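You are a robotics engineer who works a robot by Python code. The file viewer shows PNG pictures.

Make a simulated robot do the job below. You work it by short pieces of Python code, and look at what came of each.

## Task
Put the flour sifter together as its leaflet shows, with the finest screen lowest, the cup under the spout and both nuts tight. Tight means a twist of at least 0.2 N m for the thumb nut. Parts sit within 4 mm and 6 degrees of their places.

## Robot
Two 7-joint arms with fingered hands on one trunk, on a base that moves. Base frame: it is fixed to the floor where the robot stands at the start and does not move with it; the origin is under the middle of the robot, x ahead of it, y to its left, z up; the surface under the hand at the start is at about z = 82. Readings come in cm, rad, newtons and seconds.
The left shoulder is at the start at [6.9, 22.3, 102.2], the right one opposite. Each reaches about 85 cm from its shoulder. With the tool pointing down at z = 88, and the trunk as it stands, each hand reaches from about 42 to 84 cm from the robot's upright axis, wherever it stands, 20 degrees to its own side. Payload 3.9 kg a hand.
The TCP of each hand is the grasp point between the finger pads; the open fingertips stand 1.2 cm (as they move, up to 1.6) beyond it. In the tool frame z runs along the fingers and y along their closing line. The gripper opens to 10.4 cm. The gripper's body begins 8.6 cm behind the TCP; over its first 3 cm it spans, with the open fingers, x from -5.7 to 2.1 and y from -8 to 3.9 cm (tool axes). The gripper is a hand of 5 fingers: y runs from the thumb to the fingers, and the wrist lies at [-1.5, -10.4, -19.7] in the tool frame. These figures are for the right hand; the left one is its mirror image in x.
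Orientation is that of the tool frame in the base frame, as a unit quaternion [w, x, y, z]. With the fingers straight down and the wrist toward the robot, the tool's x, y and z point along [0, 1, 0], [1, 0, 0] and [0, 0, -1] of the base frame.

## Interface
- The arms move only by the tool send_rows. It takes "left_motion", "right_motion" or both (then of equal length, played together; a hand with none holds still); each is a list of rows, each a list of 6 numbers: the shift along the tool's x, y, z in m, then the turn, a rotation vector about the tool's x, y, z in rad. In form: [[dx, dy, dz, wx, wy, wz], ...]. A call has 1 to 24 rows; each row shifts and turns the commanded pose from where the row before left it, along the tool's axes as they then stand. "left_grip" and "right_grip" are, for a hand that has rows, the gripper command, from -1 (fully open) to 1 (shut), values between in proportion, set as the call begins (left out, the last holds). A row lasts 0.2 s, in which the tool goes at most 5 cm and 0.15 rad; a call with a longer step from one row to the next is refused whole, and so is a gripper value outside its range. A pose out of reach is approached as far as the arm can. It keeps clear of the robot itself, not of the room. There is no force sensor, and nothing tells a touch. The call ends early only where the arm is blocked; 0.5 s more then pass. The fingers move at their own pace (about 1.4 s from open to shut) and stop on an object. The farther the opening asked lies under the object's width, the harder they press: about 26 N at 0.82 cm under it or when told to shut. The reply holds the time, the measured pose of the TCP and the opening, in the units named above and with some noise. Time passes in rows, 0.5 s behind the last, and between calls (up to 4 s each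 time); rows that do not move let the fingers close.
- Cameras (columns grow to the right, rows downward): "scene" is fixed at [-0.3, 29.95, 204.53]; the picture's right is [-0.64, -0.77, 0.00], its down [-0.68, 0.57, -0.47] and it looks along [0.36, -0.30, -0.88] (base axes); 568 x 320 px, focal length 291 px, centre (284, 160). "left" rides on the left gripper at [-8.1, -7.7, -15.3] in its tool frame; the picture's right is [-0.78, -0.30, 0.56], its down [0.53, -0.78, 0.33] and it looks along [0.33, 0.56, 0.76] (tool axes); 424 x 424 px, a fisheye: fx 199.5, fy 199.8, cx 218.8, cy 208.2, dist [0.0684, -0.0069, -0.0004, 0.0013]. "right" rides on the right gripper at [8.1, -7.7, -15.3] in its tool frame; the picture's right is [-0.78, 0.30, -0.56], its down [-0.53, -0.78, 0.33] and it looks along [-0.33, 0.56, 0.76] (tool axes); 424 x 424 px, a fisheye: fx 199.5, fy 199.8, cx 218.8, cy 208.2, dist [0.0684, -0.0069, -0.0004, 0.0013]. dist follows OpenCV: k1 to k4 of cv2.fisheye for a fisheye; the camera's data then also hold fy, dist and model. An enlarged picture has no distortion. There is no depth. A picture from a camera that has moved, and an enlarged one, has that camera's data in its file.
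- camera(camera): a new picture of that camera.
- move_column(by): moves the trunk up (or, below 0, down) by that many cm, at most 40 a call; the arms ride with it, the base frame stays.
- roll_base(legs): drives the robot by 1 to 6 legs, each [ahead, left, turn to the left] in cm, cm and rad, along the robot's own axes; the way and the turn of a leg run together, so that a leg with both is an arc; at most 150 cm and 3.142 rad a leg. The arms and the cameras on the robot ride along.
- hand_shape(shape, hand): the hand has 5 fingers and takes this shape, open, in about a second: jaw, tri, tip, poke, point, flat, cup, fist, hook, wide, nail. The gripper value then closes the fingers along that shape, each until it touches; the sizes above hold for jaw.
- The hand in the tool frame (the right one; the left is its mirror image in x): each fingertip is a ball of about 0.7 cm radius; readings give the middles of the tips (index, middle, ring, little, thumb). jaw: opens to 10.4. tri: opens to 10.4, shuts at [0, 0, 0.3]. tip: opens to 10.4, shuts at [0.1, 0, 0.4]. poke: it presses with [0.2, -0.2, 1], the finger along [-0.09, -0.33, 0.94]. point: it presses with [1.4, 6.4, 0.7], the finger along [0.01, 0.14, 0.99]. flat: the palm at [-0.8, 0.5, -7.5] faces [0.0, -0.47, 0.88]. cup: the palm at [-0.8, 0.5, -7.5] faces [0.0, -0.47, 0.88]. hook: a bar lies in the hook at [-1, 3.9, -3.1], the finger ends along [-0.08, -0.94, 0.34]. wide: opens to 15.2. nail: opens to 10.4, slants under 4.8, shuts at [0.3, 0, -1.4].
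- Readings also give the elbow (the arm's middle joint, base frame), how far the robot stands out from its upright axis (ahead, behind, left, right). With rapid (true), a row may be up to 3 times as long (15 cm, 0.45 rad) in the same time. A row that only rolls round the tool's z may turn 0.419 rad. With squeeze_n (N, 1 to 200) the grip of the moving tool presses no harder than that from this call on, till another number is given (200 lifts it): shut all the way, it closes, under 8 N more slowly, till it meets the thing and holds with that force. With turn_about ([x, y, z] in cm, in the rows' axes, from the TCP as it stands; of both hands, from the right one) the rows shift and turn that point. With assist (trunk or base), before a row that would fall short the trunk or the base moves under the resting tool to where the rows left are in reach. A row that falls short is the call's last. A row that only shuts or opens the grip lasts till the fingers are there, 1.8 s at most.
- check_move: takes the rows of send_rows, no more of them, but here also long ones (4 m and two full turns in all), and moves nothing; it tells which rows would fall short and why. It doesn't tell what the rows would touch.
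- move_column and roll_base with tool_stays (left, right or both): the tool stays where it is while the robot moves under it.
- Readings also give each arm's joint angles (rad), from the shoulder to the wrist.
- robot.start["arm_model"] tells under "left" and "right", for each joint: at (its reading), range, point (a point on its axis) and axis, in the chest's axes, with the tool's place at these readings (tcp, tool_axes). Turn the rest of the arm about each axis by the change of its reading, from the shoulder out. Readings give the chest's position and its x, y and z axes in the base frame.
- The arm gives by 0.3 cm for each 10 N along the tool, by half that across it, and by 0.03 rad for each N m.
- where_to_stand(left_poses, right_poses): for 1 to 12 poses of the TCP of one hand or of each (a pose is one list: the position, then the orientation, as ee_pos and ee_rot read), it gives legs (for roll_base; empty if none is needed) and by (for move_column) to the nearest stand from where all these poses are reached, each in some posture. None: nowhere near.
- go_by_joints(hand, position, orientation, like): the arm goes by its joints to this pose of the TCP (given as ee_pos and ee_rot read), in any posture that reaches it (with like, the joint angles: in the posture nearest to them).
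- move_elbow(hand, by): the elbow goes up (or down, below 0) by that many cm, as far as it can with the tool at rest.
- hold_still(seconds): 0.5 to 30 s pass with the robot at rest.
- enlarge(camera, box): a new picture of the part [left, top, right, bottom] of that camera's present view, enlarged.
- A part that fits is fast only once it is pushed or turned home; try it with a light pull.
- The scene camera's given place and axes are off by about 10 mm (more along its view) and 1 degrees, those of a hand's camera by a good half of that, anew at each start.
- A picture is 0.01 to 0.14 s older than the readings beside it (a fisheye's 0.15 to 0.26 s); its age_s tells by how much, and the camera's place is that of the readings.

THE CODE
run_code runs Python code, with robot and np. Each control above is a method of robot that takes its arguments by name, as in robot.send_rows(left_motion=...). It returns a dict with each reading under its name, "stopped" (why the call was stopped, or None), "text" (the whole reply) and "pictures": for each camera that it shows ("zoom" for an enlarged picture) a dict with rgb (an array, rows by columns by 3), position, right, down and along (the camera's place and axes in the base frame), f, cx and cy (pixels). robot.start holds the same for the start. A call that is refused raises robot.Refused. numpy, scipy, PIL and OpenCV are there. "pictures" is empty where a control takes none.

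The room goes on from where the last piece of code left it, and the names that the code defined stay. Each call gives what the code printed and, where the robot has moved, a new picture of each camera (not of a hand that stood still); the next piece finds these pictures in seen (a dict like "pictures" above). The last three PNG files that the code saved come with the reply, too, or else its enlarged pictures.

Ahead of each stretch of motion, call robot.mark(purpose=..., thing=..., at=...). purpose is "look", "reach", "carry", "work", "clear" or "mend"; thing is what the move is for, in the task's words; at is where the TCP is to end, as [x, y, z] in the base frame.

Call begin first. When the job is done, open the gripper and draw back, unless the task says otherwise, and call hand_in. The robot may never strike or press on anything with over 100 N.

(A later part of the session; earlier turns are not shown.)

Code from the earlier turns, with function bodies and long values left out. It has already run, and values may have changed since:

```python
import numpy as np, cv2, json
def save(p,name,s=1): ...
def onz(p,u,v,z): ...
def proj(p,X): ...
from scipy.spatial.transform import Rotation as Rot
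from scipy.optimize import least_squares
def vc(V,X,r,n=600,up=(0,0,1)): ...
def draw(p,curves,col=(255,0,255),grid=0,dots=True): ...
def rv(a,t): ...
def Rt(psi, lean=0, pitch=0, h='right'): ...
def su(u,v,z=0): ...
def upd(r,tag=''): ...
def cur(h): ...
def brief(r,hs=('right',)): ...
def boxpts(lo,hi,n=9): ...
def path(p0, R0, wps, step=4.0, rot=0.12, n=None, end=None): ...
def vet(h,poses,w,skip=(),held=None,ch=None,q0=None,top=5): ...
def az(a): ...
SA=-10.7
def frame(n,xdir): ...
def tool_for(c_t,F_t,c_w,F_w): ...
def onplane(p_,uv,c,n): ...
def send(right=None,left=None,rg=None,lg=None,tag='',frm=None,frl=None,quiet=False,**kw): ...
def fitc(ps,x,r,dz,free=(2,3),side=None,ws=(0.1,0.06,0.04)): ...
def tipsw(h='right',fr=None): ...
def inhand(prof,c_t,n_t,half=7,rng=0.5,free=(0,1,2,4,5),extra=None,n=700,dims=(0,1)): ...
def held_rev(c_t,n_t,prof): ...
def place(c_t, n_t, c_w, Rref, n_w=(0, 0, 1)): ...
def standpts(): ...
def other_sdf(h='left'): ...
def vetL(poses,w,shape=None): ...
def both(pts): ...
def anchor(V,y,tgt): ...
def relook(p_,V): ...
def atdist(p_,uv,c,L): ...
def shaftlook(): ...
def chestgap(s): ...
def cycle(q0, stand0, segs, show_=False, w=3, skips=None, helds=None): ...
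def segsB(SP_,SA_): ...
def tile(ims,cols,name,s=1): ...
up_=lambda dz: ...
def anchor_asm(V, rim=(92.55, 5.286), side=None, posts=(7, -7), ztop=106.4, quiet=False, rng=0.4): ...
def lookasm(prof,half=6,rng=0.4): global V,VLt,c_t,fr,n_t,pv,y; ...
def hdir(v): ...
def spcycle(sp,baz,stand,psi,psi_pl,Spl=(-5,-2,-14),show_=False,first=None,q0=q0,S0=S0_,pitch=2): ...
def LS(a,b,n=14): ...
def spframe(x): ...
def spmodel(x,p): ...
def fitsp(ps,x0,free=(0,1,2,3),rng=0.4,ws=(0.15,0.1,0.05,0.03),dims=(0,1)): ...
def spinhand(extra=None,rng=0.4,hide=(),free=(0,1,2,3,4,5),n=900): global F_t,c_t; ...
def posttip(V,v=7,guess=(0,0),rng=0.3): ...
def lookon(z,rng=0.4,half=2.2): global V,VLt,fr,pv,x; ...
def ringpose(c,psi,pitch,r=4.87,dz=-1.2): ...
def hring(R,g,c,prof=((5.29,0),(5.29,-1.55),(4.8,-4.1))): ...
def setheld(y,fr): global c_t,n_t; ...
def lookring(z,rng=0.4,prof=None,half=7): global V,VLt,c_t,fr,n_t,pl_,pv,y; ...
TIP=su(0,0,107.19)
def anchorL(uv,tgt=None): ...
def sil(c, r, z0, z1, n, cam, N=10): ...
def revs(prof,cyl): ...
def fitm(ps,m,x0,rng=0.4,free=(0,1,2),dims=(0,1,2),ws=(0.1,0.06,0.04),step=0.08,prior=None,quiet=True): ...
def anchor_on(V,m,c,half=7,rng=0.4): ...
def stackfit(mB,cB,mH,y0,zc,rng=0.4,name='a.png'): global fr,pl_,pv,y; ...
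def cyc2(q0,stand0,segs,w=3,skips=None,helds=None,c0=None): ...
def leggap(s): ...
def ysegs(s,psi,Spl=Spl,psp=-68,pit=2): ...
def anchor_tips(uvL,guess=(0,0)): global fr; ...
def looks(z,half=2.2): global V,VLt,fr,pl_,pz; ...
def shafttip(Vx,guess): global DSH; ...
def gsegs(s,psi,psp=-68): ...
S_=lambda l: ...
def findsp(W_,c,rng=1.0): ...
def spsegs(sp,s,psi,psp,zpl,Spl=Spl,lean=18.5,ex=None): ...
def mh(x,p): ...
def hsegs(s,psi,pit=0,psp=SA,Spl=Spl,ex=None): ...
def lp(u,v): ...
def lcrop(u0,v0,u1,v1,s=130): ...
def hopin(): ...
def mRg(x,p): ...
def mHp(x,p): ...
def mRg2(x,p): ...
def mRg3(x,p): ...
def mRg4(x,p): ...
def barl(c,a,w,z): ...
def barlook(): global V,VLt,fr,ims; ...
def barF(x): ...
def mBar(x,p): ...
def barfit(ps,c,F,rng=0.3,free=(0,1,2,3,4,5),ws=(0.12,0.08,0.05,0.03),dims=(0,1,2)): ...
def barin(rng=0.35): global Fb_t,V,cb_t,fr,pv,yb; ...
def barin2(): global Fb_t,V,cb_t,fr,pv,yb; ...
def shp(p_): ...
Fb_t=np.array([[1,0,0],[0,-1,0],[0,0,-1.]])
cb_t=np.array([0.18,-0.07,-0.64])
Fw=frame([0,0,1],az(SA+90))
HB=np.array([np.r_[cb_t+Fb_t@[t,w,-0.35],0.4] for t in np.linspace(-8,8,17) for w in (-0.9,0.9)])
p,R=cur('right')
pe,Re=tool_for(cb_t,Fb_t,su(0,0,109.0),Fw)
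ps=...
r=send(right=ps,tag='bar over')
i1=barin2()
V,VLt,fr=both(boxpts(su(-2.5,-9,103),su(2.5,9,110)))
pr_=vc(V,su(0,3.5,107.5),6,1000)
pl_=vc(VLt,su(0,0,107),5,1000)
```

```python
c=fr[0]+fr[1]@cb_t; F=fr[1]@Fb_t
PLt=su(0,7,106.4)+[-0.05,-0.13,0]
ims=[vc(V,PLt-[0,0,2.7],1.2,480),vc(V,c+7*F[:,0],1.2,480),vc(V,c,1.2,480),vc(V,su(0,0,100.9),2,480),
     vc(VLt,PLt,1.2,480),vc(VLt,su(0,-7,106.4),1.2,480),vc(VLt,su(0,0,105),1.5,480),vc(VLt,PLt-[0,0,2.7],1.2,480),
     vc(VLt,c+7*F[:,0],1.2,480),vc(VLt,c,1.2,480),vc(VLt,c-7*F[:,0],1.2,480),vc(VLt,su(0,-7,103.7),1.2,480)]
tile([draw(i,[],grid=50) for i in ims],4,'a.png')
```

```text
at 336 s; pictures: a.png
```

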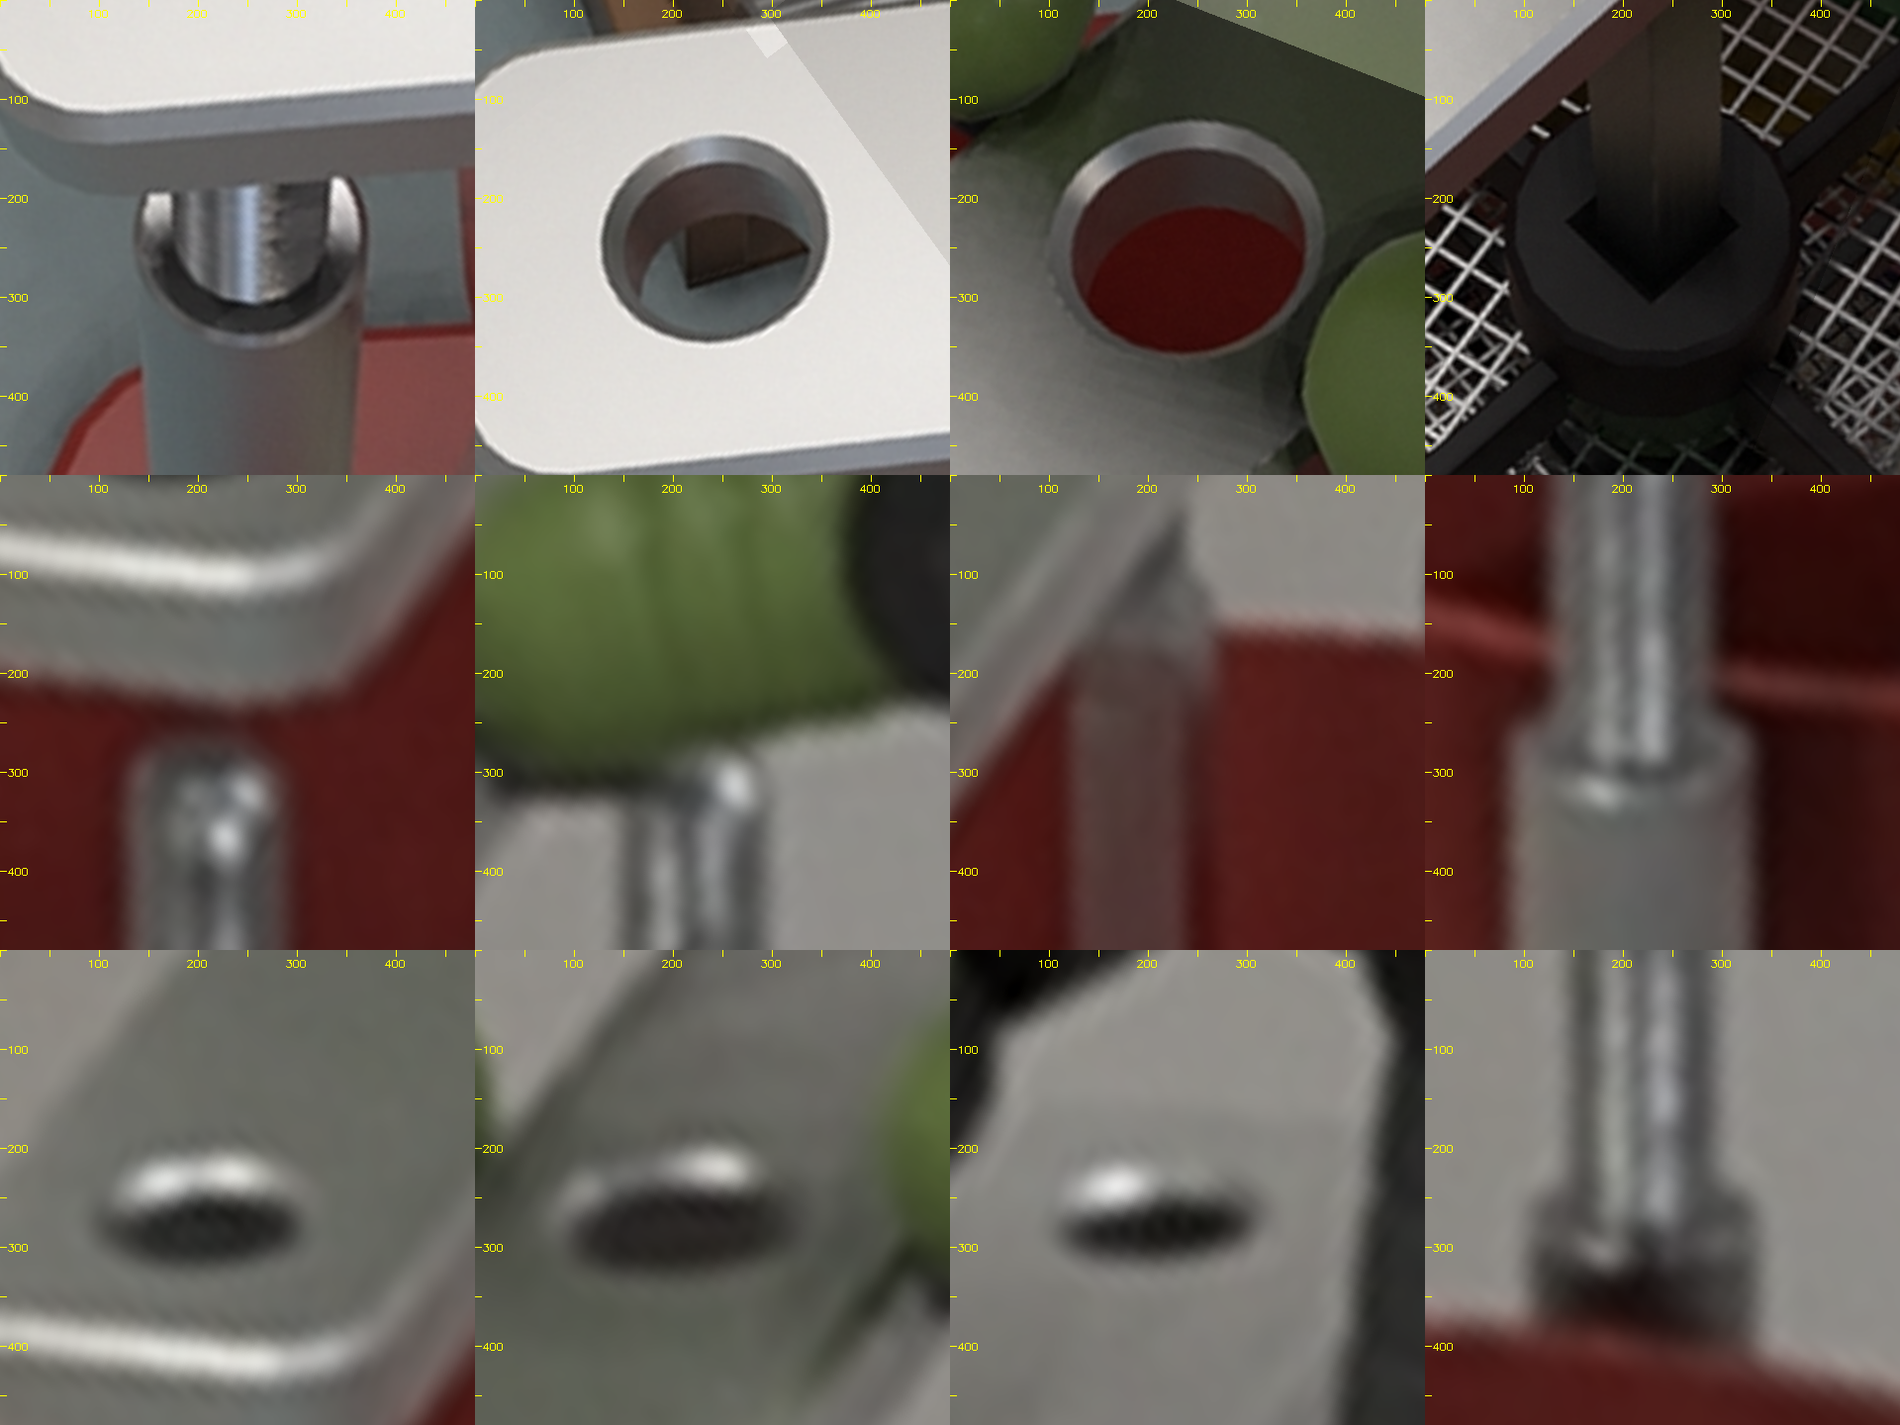

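```python
def shp(p_,d): q=dict(p_); q['position']=np.array(p_['position'])+d; return q
def px(p_,X,uv): k=np.linalg.norm(X-p_['position'])/p_['f']; return (proj(p_,np.atleast_2d(X))[0]-uv)*k
PL0=PLt.copy()
def solve_bar(obsR,obsL,c,F):
    # obs: list of (picture,name,uv); the bar (c,F) is in the right view's own frame
    def pts(x):
        dR=x[:3]; e=az(SA+90+x[6]); Fb=rv([0,0,1],np.radians(x[7]))@F; cb=c+dR
        P={'tipL':PL0,'shL':PL0-[0,0,2.76],'tipR':PL0-14*e,'shR':PL0-14*e-[0,0,2.76],'hL':cb+7*F[:,0],'hC':cb+7*F[:,0]-7*Fb[:,0],'hR':cb+7*F[:,0]-14*Fb[:,0]}
        return P
    def f(x):
        P=pts(x); o=[]
        for p_,n_,uv in obsR: o+=list(px(shp(p_,x[:3]),P[n_],uv))
        for p_,n_,uv in obsL: o+=list(px(shp(p_,x[3:6]),P[n_],uv)*[1,0.5])
        return np.r_[o,x[4]*0.1,x[:3]*0.01,x[7]*0.02]
    s=least_squares(f,np.zeros(8)); P=pts(s.x); print('x',np.round(s.x,2),'res',np.round(s.fun[:-5],2))
    B=frame([0,0,1],az(SA+s.x[6]))
    for h_,t_ in (('hL','tipL'),('hR','tipR')): print(h_,'(u,v,z) rel tip',np.round((P[h_]-P[t_])@B,2))
    return s.x,P
xs,P=solve_bar([(ims[0],'shL',(254,243))],[(ims[4],'tipL',(210,287)),(ims[5],'tipR',(222,297)),(ims[7],'shL',(210,282)),(ims[11],'shR',(222,280)),(ims[8],'hL',(203,262)),(ims[9],'hC',(203,262)),(ims[10],'hR',(212,266))],c,F)
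mid=(P['tipL']+P['tipR'])/2
Xs=onplane(shp(ims[6],xs[3:6]),(197,240),mid,az(SA+90)); print('shaft rel mid',np.round(Xs-mid,2)); print(np.round(F[:,0],3),np.round(F[:,2],3))
```

```text
x [-0.01  0.08  0.13 -0.18  0.1   0.28 -0.07 -0.09] res [ 0.01  0.03 -0.01 -0.01  0.   -0.05 -0.01  0.03  0.    0.02  0.01  0.01
  0.02  0.01 -0.01  0.  ]
hL (u,v,z) rel tip [ 0.21 -0.13  1.71]
hR (u,v,z) rel tip [-0.03 -0.01  3.49]
shaft rel mid [ 0.19 -0.04 -1.24]
[ 0.2    0.971 -0.127] [0.028 0.124 0.992]
at 336 s; pictures: none, as the robot has not moved
```

```python
frA=(fr[0]+xs[:3],fr[1]); SAb=SA+xs[6]
Fw=frame([0,0,1],az(SAb+90)); Fw=rv(Fw[:,1],-0.015)@Fw; print(Fw[:,0])
pe,Re=tool_for(cb_t,Fb_t,np.r_[mid[:2]+0.04*az(SA)[:2],107.65],Fw)
print(np.round(pe-frA[0],2),np.degrees(Rot.from_matrix(Re@fr[1].T).as_rotvec()))
ps=path(*frA,[(pe,Re)],n=3); 
r=send(right=ps,frm=frA,tag='bar level'); print(r['right_fingertips'])
Fb_t=rv([0,1,0],-0.015)@Fb_t
def barlook2():
    global V,VLt,fr,ims,c,F,i1
    i1=barin2()
    V,VLt,fr=both(boxpts(su(-2.5,-9,103),su(2.5,9,109)))
    c=fr[0]+fr[1]@cb_t; F=fr[1]@Fb_t
    ims=[vc(V,PLt-[0,0,2.7],1.2,470),vc(V,c+7*F[:,0],1.2,470),vc(V,c,1.2,470),vc(V,su(0,3,106),6,470),
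     vc(VLt,PLt,1.2,470),vc(VLt,su(0,-7,106.4),1.2,470),vc(VLt,su(0,0,106),5,470),vc(VLt,PLt-[0,0,2.7],1.2,470),
     vc(VLt,c+7*F[:,0],1.2,470),vc(VLt,c,1.2,470),vc(VLt,c-7*F[:,0],1.2,470),vc(VLt,su(0,-7,103.7),1.2,470)]
    tile([draw(i,[],grid=50) for i in ims],4,'a.png')
barlook2(); print(np.round(F[:,0],3))
```

```text
[0.18676718 0.98228969 0.01499944]
[-0.03  0.16 -1.37] [ 7.97033035 -1.7171055   0.88591504]
t 338.0 stopped None base [-5.38, -1.68, -0.241] chest [-6.37, -1.49, 116.15]
  right [44.3, -62.52, 106.91] [-0.068, 0.761, 0.643, 0.058] w 1.96 q [1.48, 0.78, -0.61, 0.78, 1.14, -1.48, -0.2] elb [9.64, -51.24, 113.88] sw 42
  err right [-0.11  0.27 -0.12] [0.29 0.32 0.31]
[[0.25, 1.74, -1.29], [-0.87, -0.24, -5.87], [-2.5, -0.47, -6.52], [-3.62, -0.47, -7.08], [0.09, -1.85, -1.42]]
score 0.95 in tool [ 0.11 -0.03 -0.53] axis [ 0.985 -0.046  0.168] n [ 0.167 -0.036 -0.985]
[0.122 0.993 0.007]
at 338 s; pictures: scene, right, a.png
```

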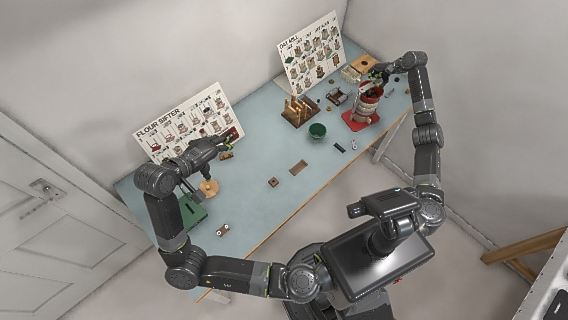

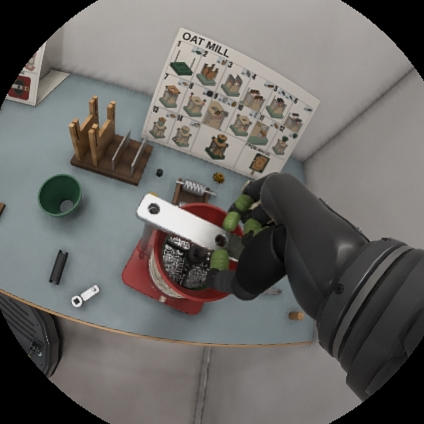

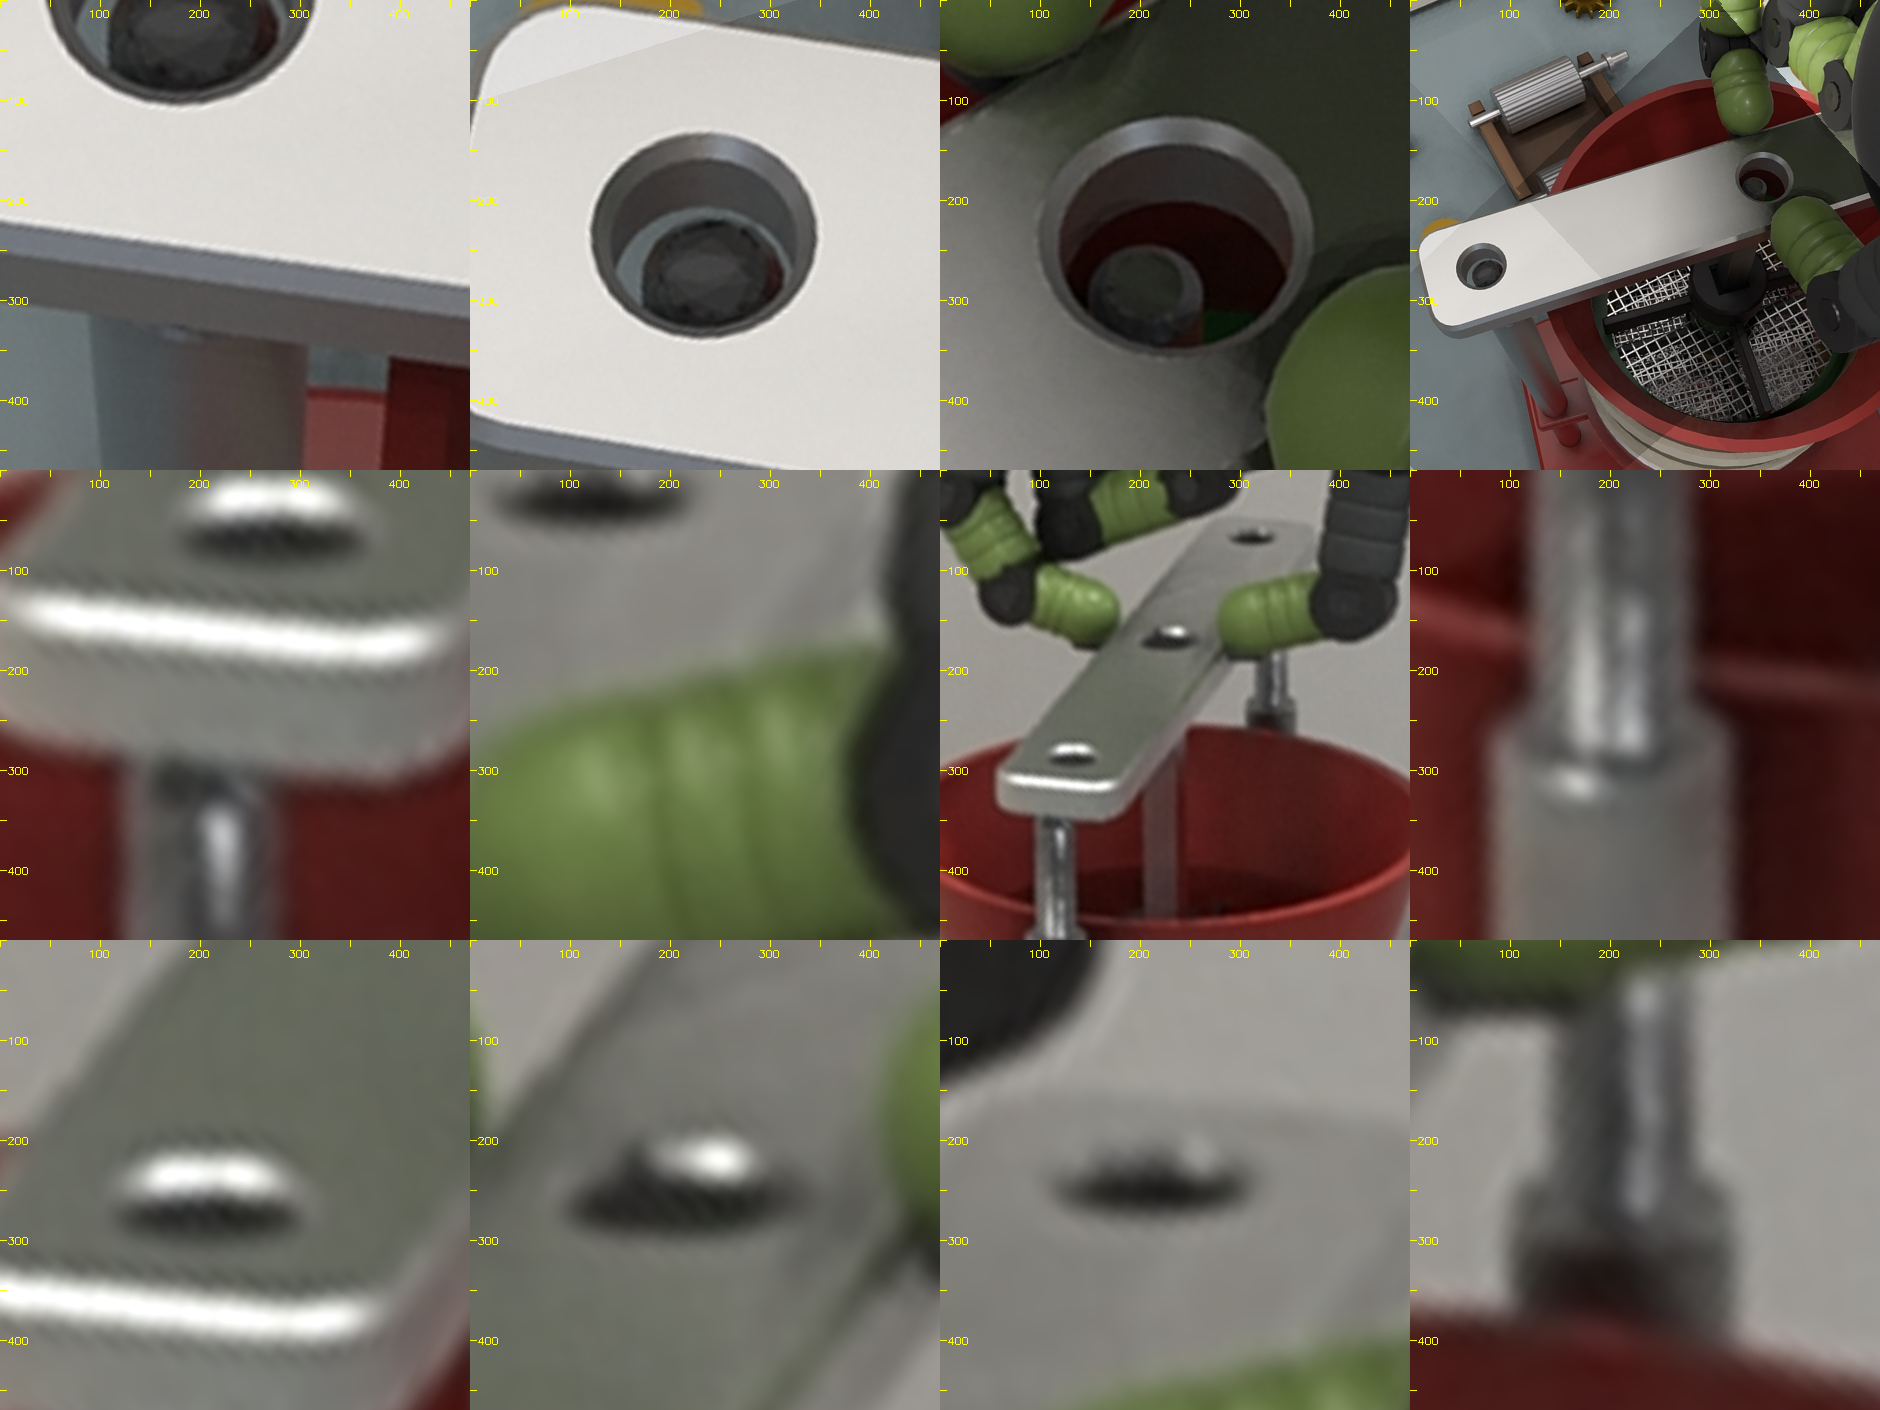

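```python
xs,P=solve_bar([(ims[1],'tipL',(242,274))],[(ims[7],'shL',(202,282)),(ims[11],'shR',(212,278)),(ims[8],'hL',(208,252)),(ims[9],'hC',(212,248)),(ims[10],'hR',(212,236))],c,F)
mid=(P['tipL']+P['tipR'])/2; B=frame([0,0,1],az(SA+xs[6]))
Xs=onz(shp(ims[2],xs[:3]),202,282,107.19); print('shaft rel mid',np.round((Xs-mid)@B,2),'hC',np.round((P['hC']-mid)@B,2))
```

```text
x [-0.   -0.19  0.09 -0.16 -0.05  0.2   0.07 -0.11] res [ 0.   -0.    0.    0.    0.   -0.    0.   -0.02 -0.01 -0.01  0.    0.03]
hL (u,v,z) rel tip [-0.37 -0.05  1.33]
hR (u,v,z) rel tip [ 0.49 -0.02  1.23]
shaft rel mid [0.16 0.11 0.79] hC [ 0.06 -0.04  1.28]
at 338 s; pictures: none, as the robot has not moved
```

```python
def bar_to(ztop,du=0.0,n=2,tag='bar adj'):
    frA=(fr[0]+xs[:3],fr[1]); Fc=rv([0,0,1],np.radians(xs[7]))@F; cc=P['hC']
    ct,Ft=(cc-frA[0])@frA[1],frA[1].T@Fc
    Fw=frame([0,0,1],az(SA+xs[6]+90)); pe,Re=tool_for(ct,Ft,np.r_[mid[:2]+du*az(SA)[:2],ztop],Fw)
    print(np.round(pe-frA[0],2),np.round(np.degrees(Rot.from_matrix(Re@fr[1].T).as_rotvec()),2))
    r=send(right=path(*frA,[(pe,Re)],n=n),frm=frA,tag=tag); print(r['right_fingertips'])
bar_to(107.32)
barlook2()
```

```text
[-0.06  0.04 -0.36] [-0.34  0.58 -3.51]
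t 338.7 stopped None base [-5.38, -1.68, -0.241] chest [-6.38, -1.48, 116.15]
  right [44.48, -62.58, 106.57] [-0.067, 0.781, 0.619, 0.056] w 1.96 q [1.45, 0.8, -0.62, 0.82, 1.12, -1.47, -0.12] elb [9.71, -51.71, 113.72] sw 43
  err right [ 0.07  0.13 -0.21] [ 0.2  -0.1   0.11]
[[0.25, 1.74, -1.29], [-0.87, -0.24, -5.87], [-2.5, -0.47, -6.52], [-3.62, -0.47, -7.08], [0.09, -1.85, -1.42]]
score 0.97 in tool [ 0.12 -0.05 -0.57] axis [ 0.984 -0.043  0.173] n [ 0.172 -0.034 -0.985]
at 339 s; pictures: scene, right, a.png
```

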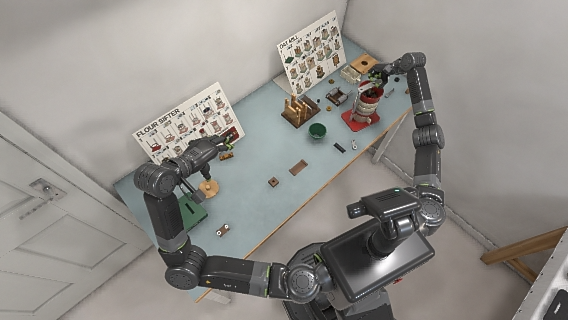

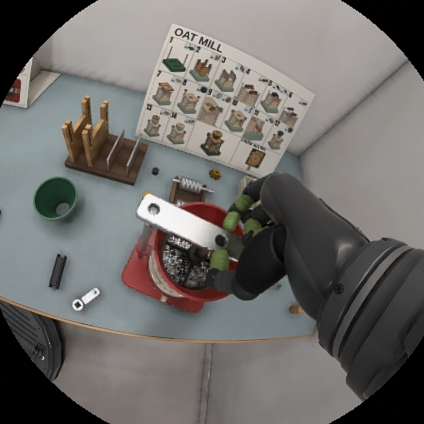

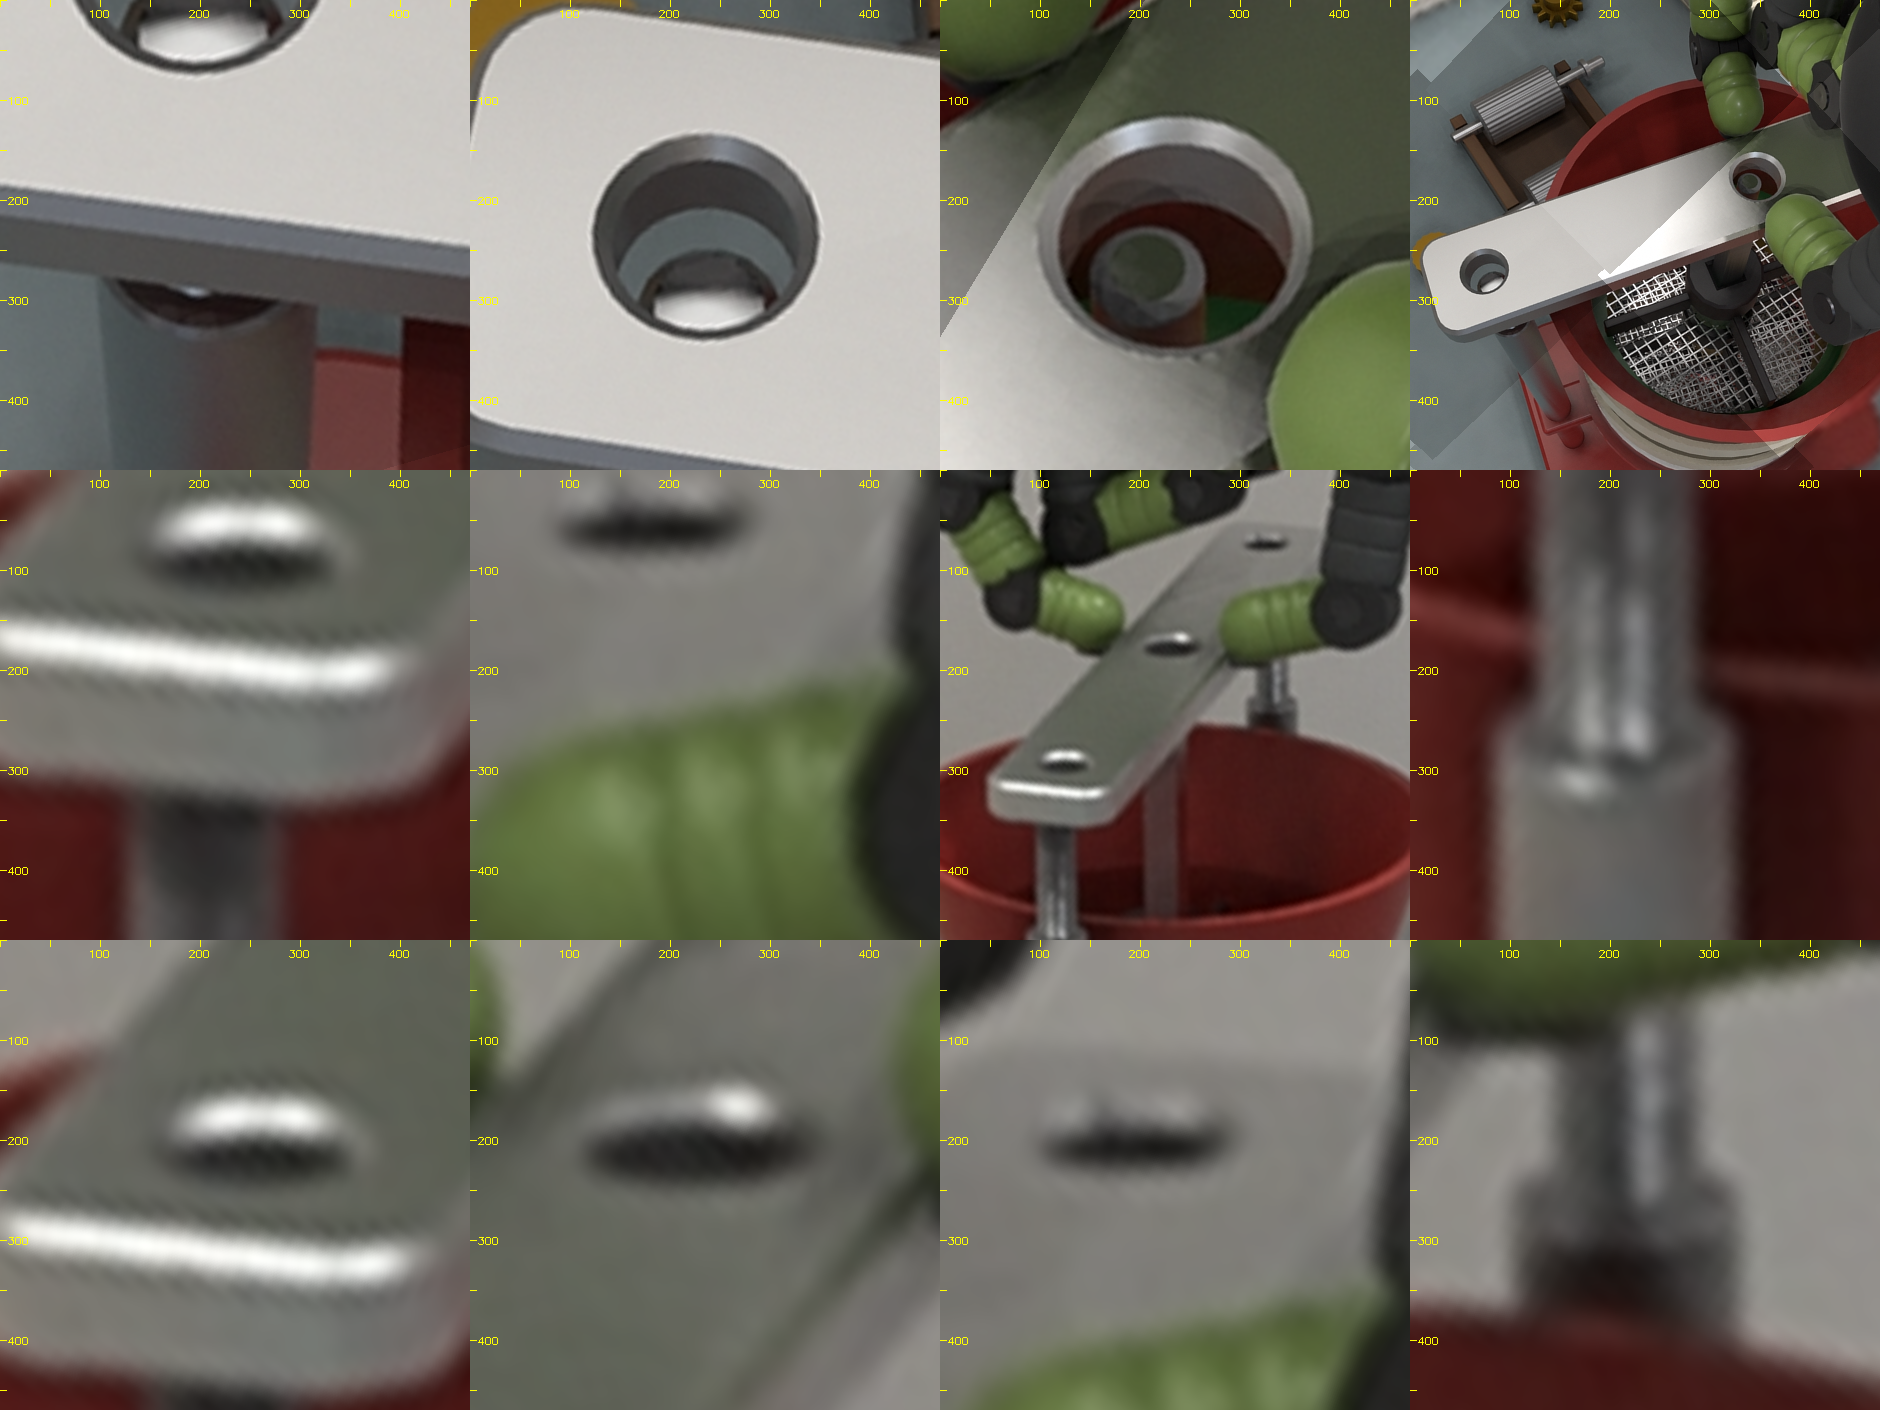

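```python
r=robot.camera(camera='right'); print(r['text'], r.get('time'), {k:v for k,v in r['pictures']['right'].items() if k!='rgb'})
barlook2()
```

```text
taken None {'position': array([ 38.77, -55.61, 123.26]), 'right': array([ 0.1097, -0.906 ,  0.4088]), 'down': array([-0.8761, -0.2825, -0.3908]), 'along': array([ 0.4696, -0.3153, -0.8247]), 'f': 199.5, 'cx': 218.8, 'cy': 208.2, 'fy': 199.8, 'dist': array([ 0.0684, -0.0069, -0.0004,  0.0013]), 'model': 'fisheye', 'age_s': 0.158}
score 0.97 in tool [ 0.12 -0.05 -0.57] axis [ 0.984 -0.043  0.174] n [ 0.172 -0.034 -0.984]
at 339 s; pictures: a.png
```

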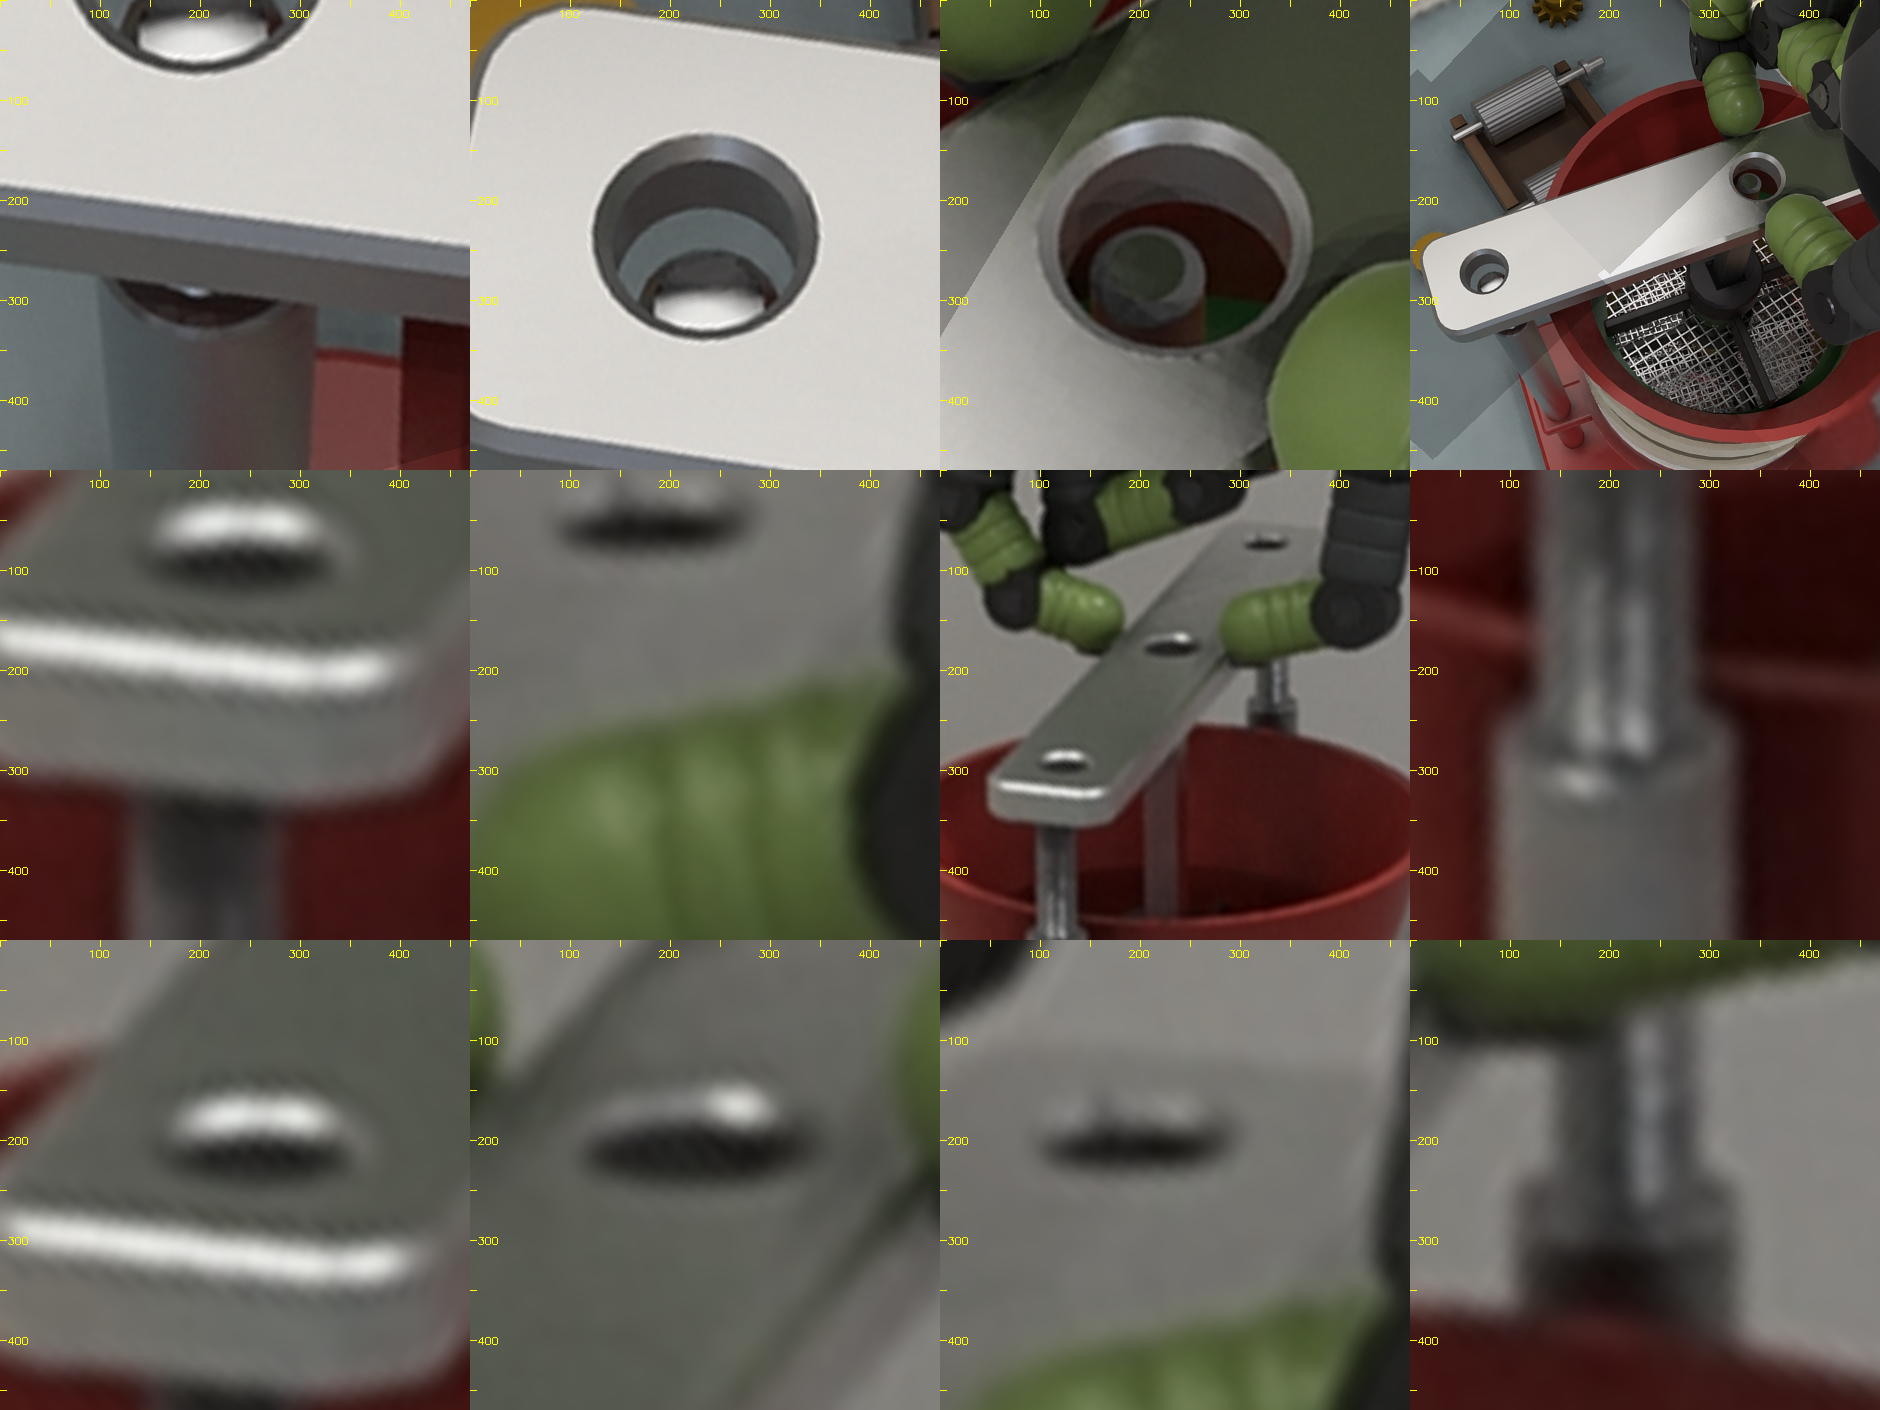

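```python
r=upd(robot.hold_still(seconds=0.5),'hold'); brief(r)
barlook2()
```

```text
t 339.2 stopped None base [-5.38, -1.68, -0.241] chest [-6.38, -1.49, 116.15]
  right [44.46, -62.6, 106.57] [-0.067, 0.78, 0.62, 0.056] w 1.97 q [1.45, 0.8, -0.62, 0.82, 1.12, -1.47, -0.12] elb [9.71, -51.71, 113.72] sw 43
score 0.97 in tool [ 0.12 -0.05 -0.56] axis [ 0.984 -0.043  0.172] n [ 0.171 -0.033 -0.985]
at 339 s; pictures: scene, a.png
```

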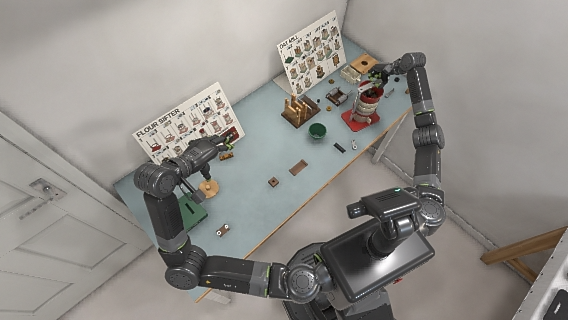

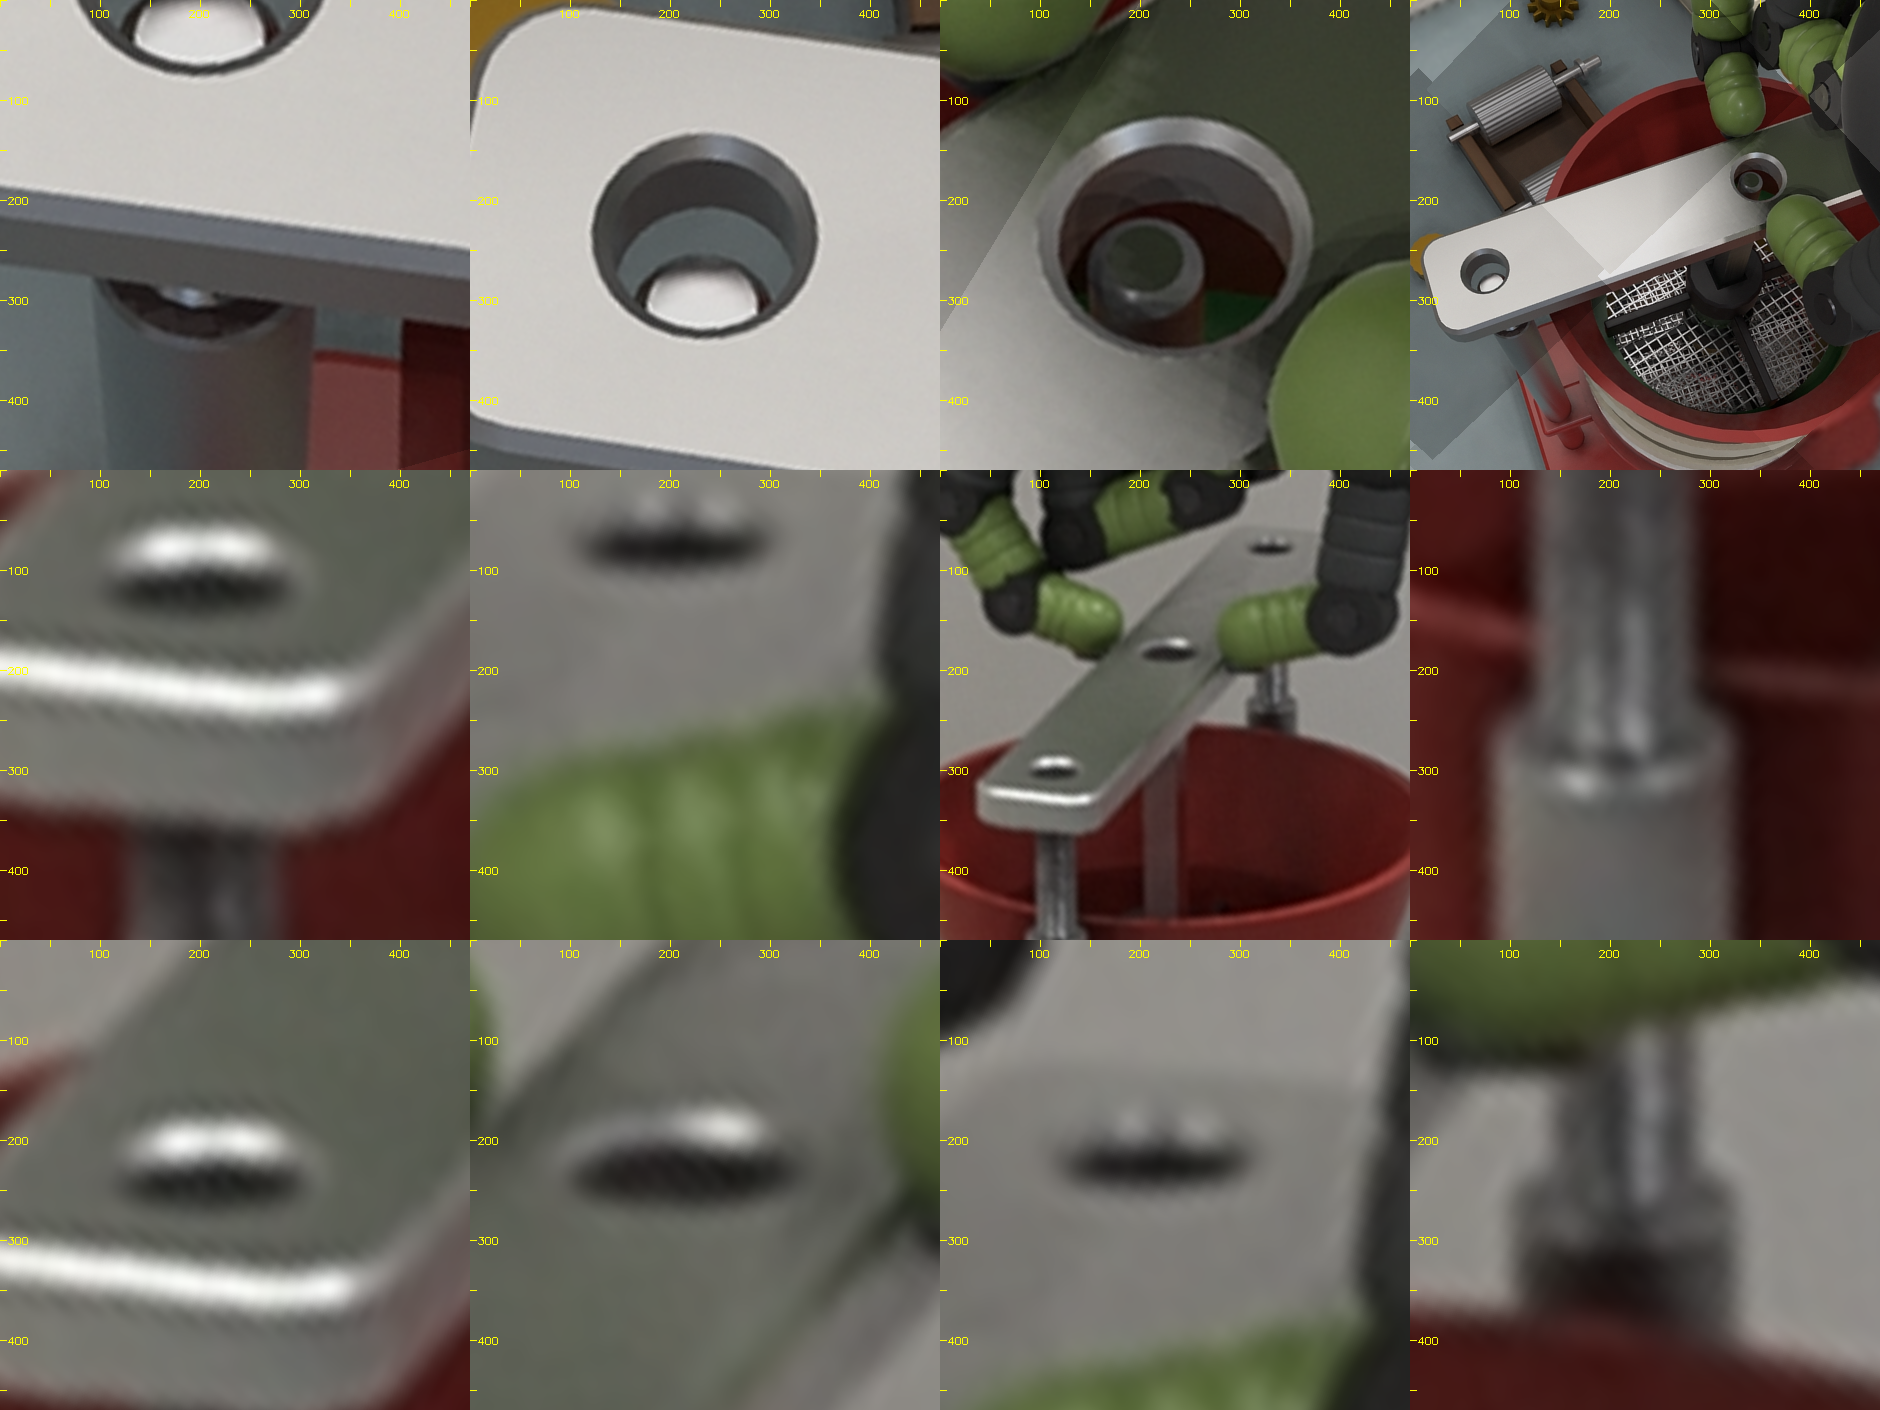

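```python
xs,P=solve_bar([(ims[1],'tipL',(233,312)),(ims[0],'shL',(205,245))],[(ims[7],'shL',(206,279)),(ims[11],'shR',(216,274)),(ims[8],'hL',(213,221)),(ims[9],'hC',(213,218)),(ims[10],'hR',(215,208))],c,F)
mid=(P['tipL']+P['tipR'])/2; B=frame([0,0,1],az(SA+xs[6]))
Xs=onz(shp(ims[2],xs[:3]),204,256,107.19); print('shaft rel mid',np.round((Xs-mid)@B,2),'hC',np.round((P['hC']-mid)@B,2))
```

```text
x [-0.03 -0.15  0.23 -0.15 -0.06  0.17  0.02 -0.01] res [ 0.   -0.01  0.    0.02 -0.01 -0.    0.   -0.01  0.01 -0.01  0.01 -0.
 -0.    0.02]
hL (u,v,z) rel tip [ 0.01 -0.01  0.96]
hR (u,v,z) rel tip [ 0.07 -0.01  1.02]
shaft rel mid [0.13 0.13 0.79] hC [ 0.04 -0.01  0.99]
at 339 s; pictures: none, as the robot has not moved
```

```python
def rel(ds,tag='',zero=1,R2=None,**kw):
    p,R=cur('right'); ps=[(p+np.array(d,float),R if R2 is None else R2) for d in ds]; ps+=ps[-1:]*zero
    r=send(right=ps,frm=(p,R),tag=tag,**kw); print(r['right_fingertips']); return r
d=-0.04*az(SA)
rel([d+[0,0,-0.2],d+[0,0,-0.5],d+[0,0,-0.8],d+[0,0,-1.1]],'bar enter')
barlook2(); print(np.round(F[:,0],3))
```

```text
t 340.6 stopped None base [-5.38, -1.68, -0.241] chest [-6.42, -1.52, 115.83]
  right [44.34, -62.52, 105.39] [-0.067, 0.78, 0.62, 0.056] w 1.97 q [1.44, 0.82, -0.67, 0.85, 1.17, -1.44, -0.1] elb [9.17, -51.73, 113.0] sw 47
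  err right [-0.08  0.07 -0.08] [0. 0. 0.]
[[0.21, 1.72, -1.26], [-0.87, -0.24, -5.87], [-2.5, -0.47, -6.52], [-3.62, -0.47, -7.08], [0.21, -1.88, -1.47]]
score 0.98 in tool [ 0.13 -0.02 -0.54] axis [ 0.982 -0.034  0.185] n [ 0.184 -0.035 -0.982]
[ 0.188  0.982 -0.017]
at 341 s; pictures: scene, right, a.png
```

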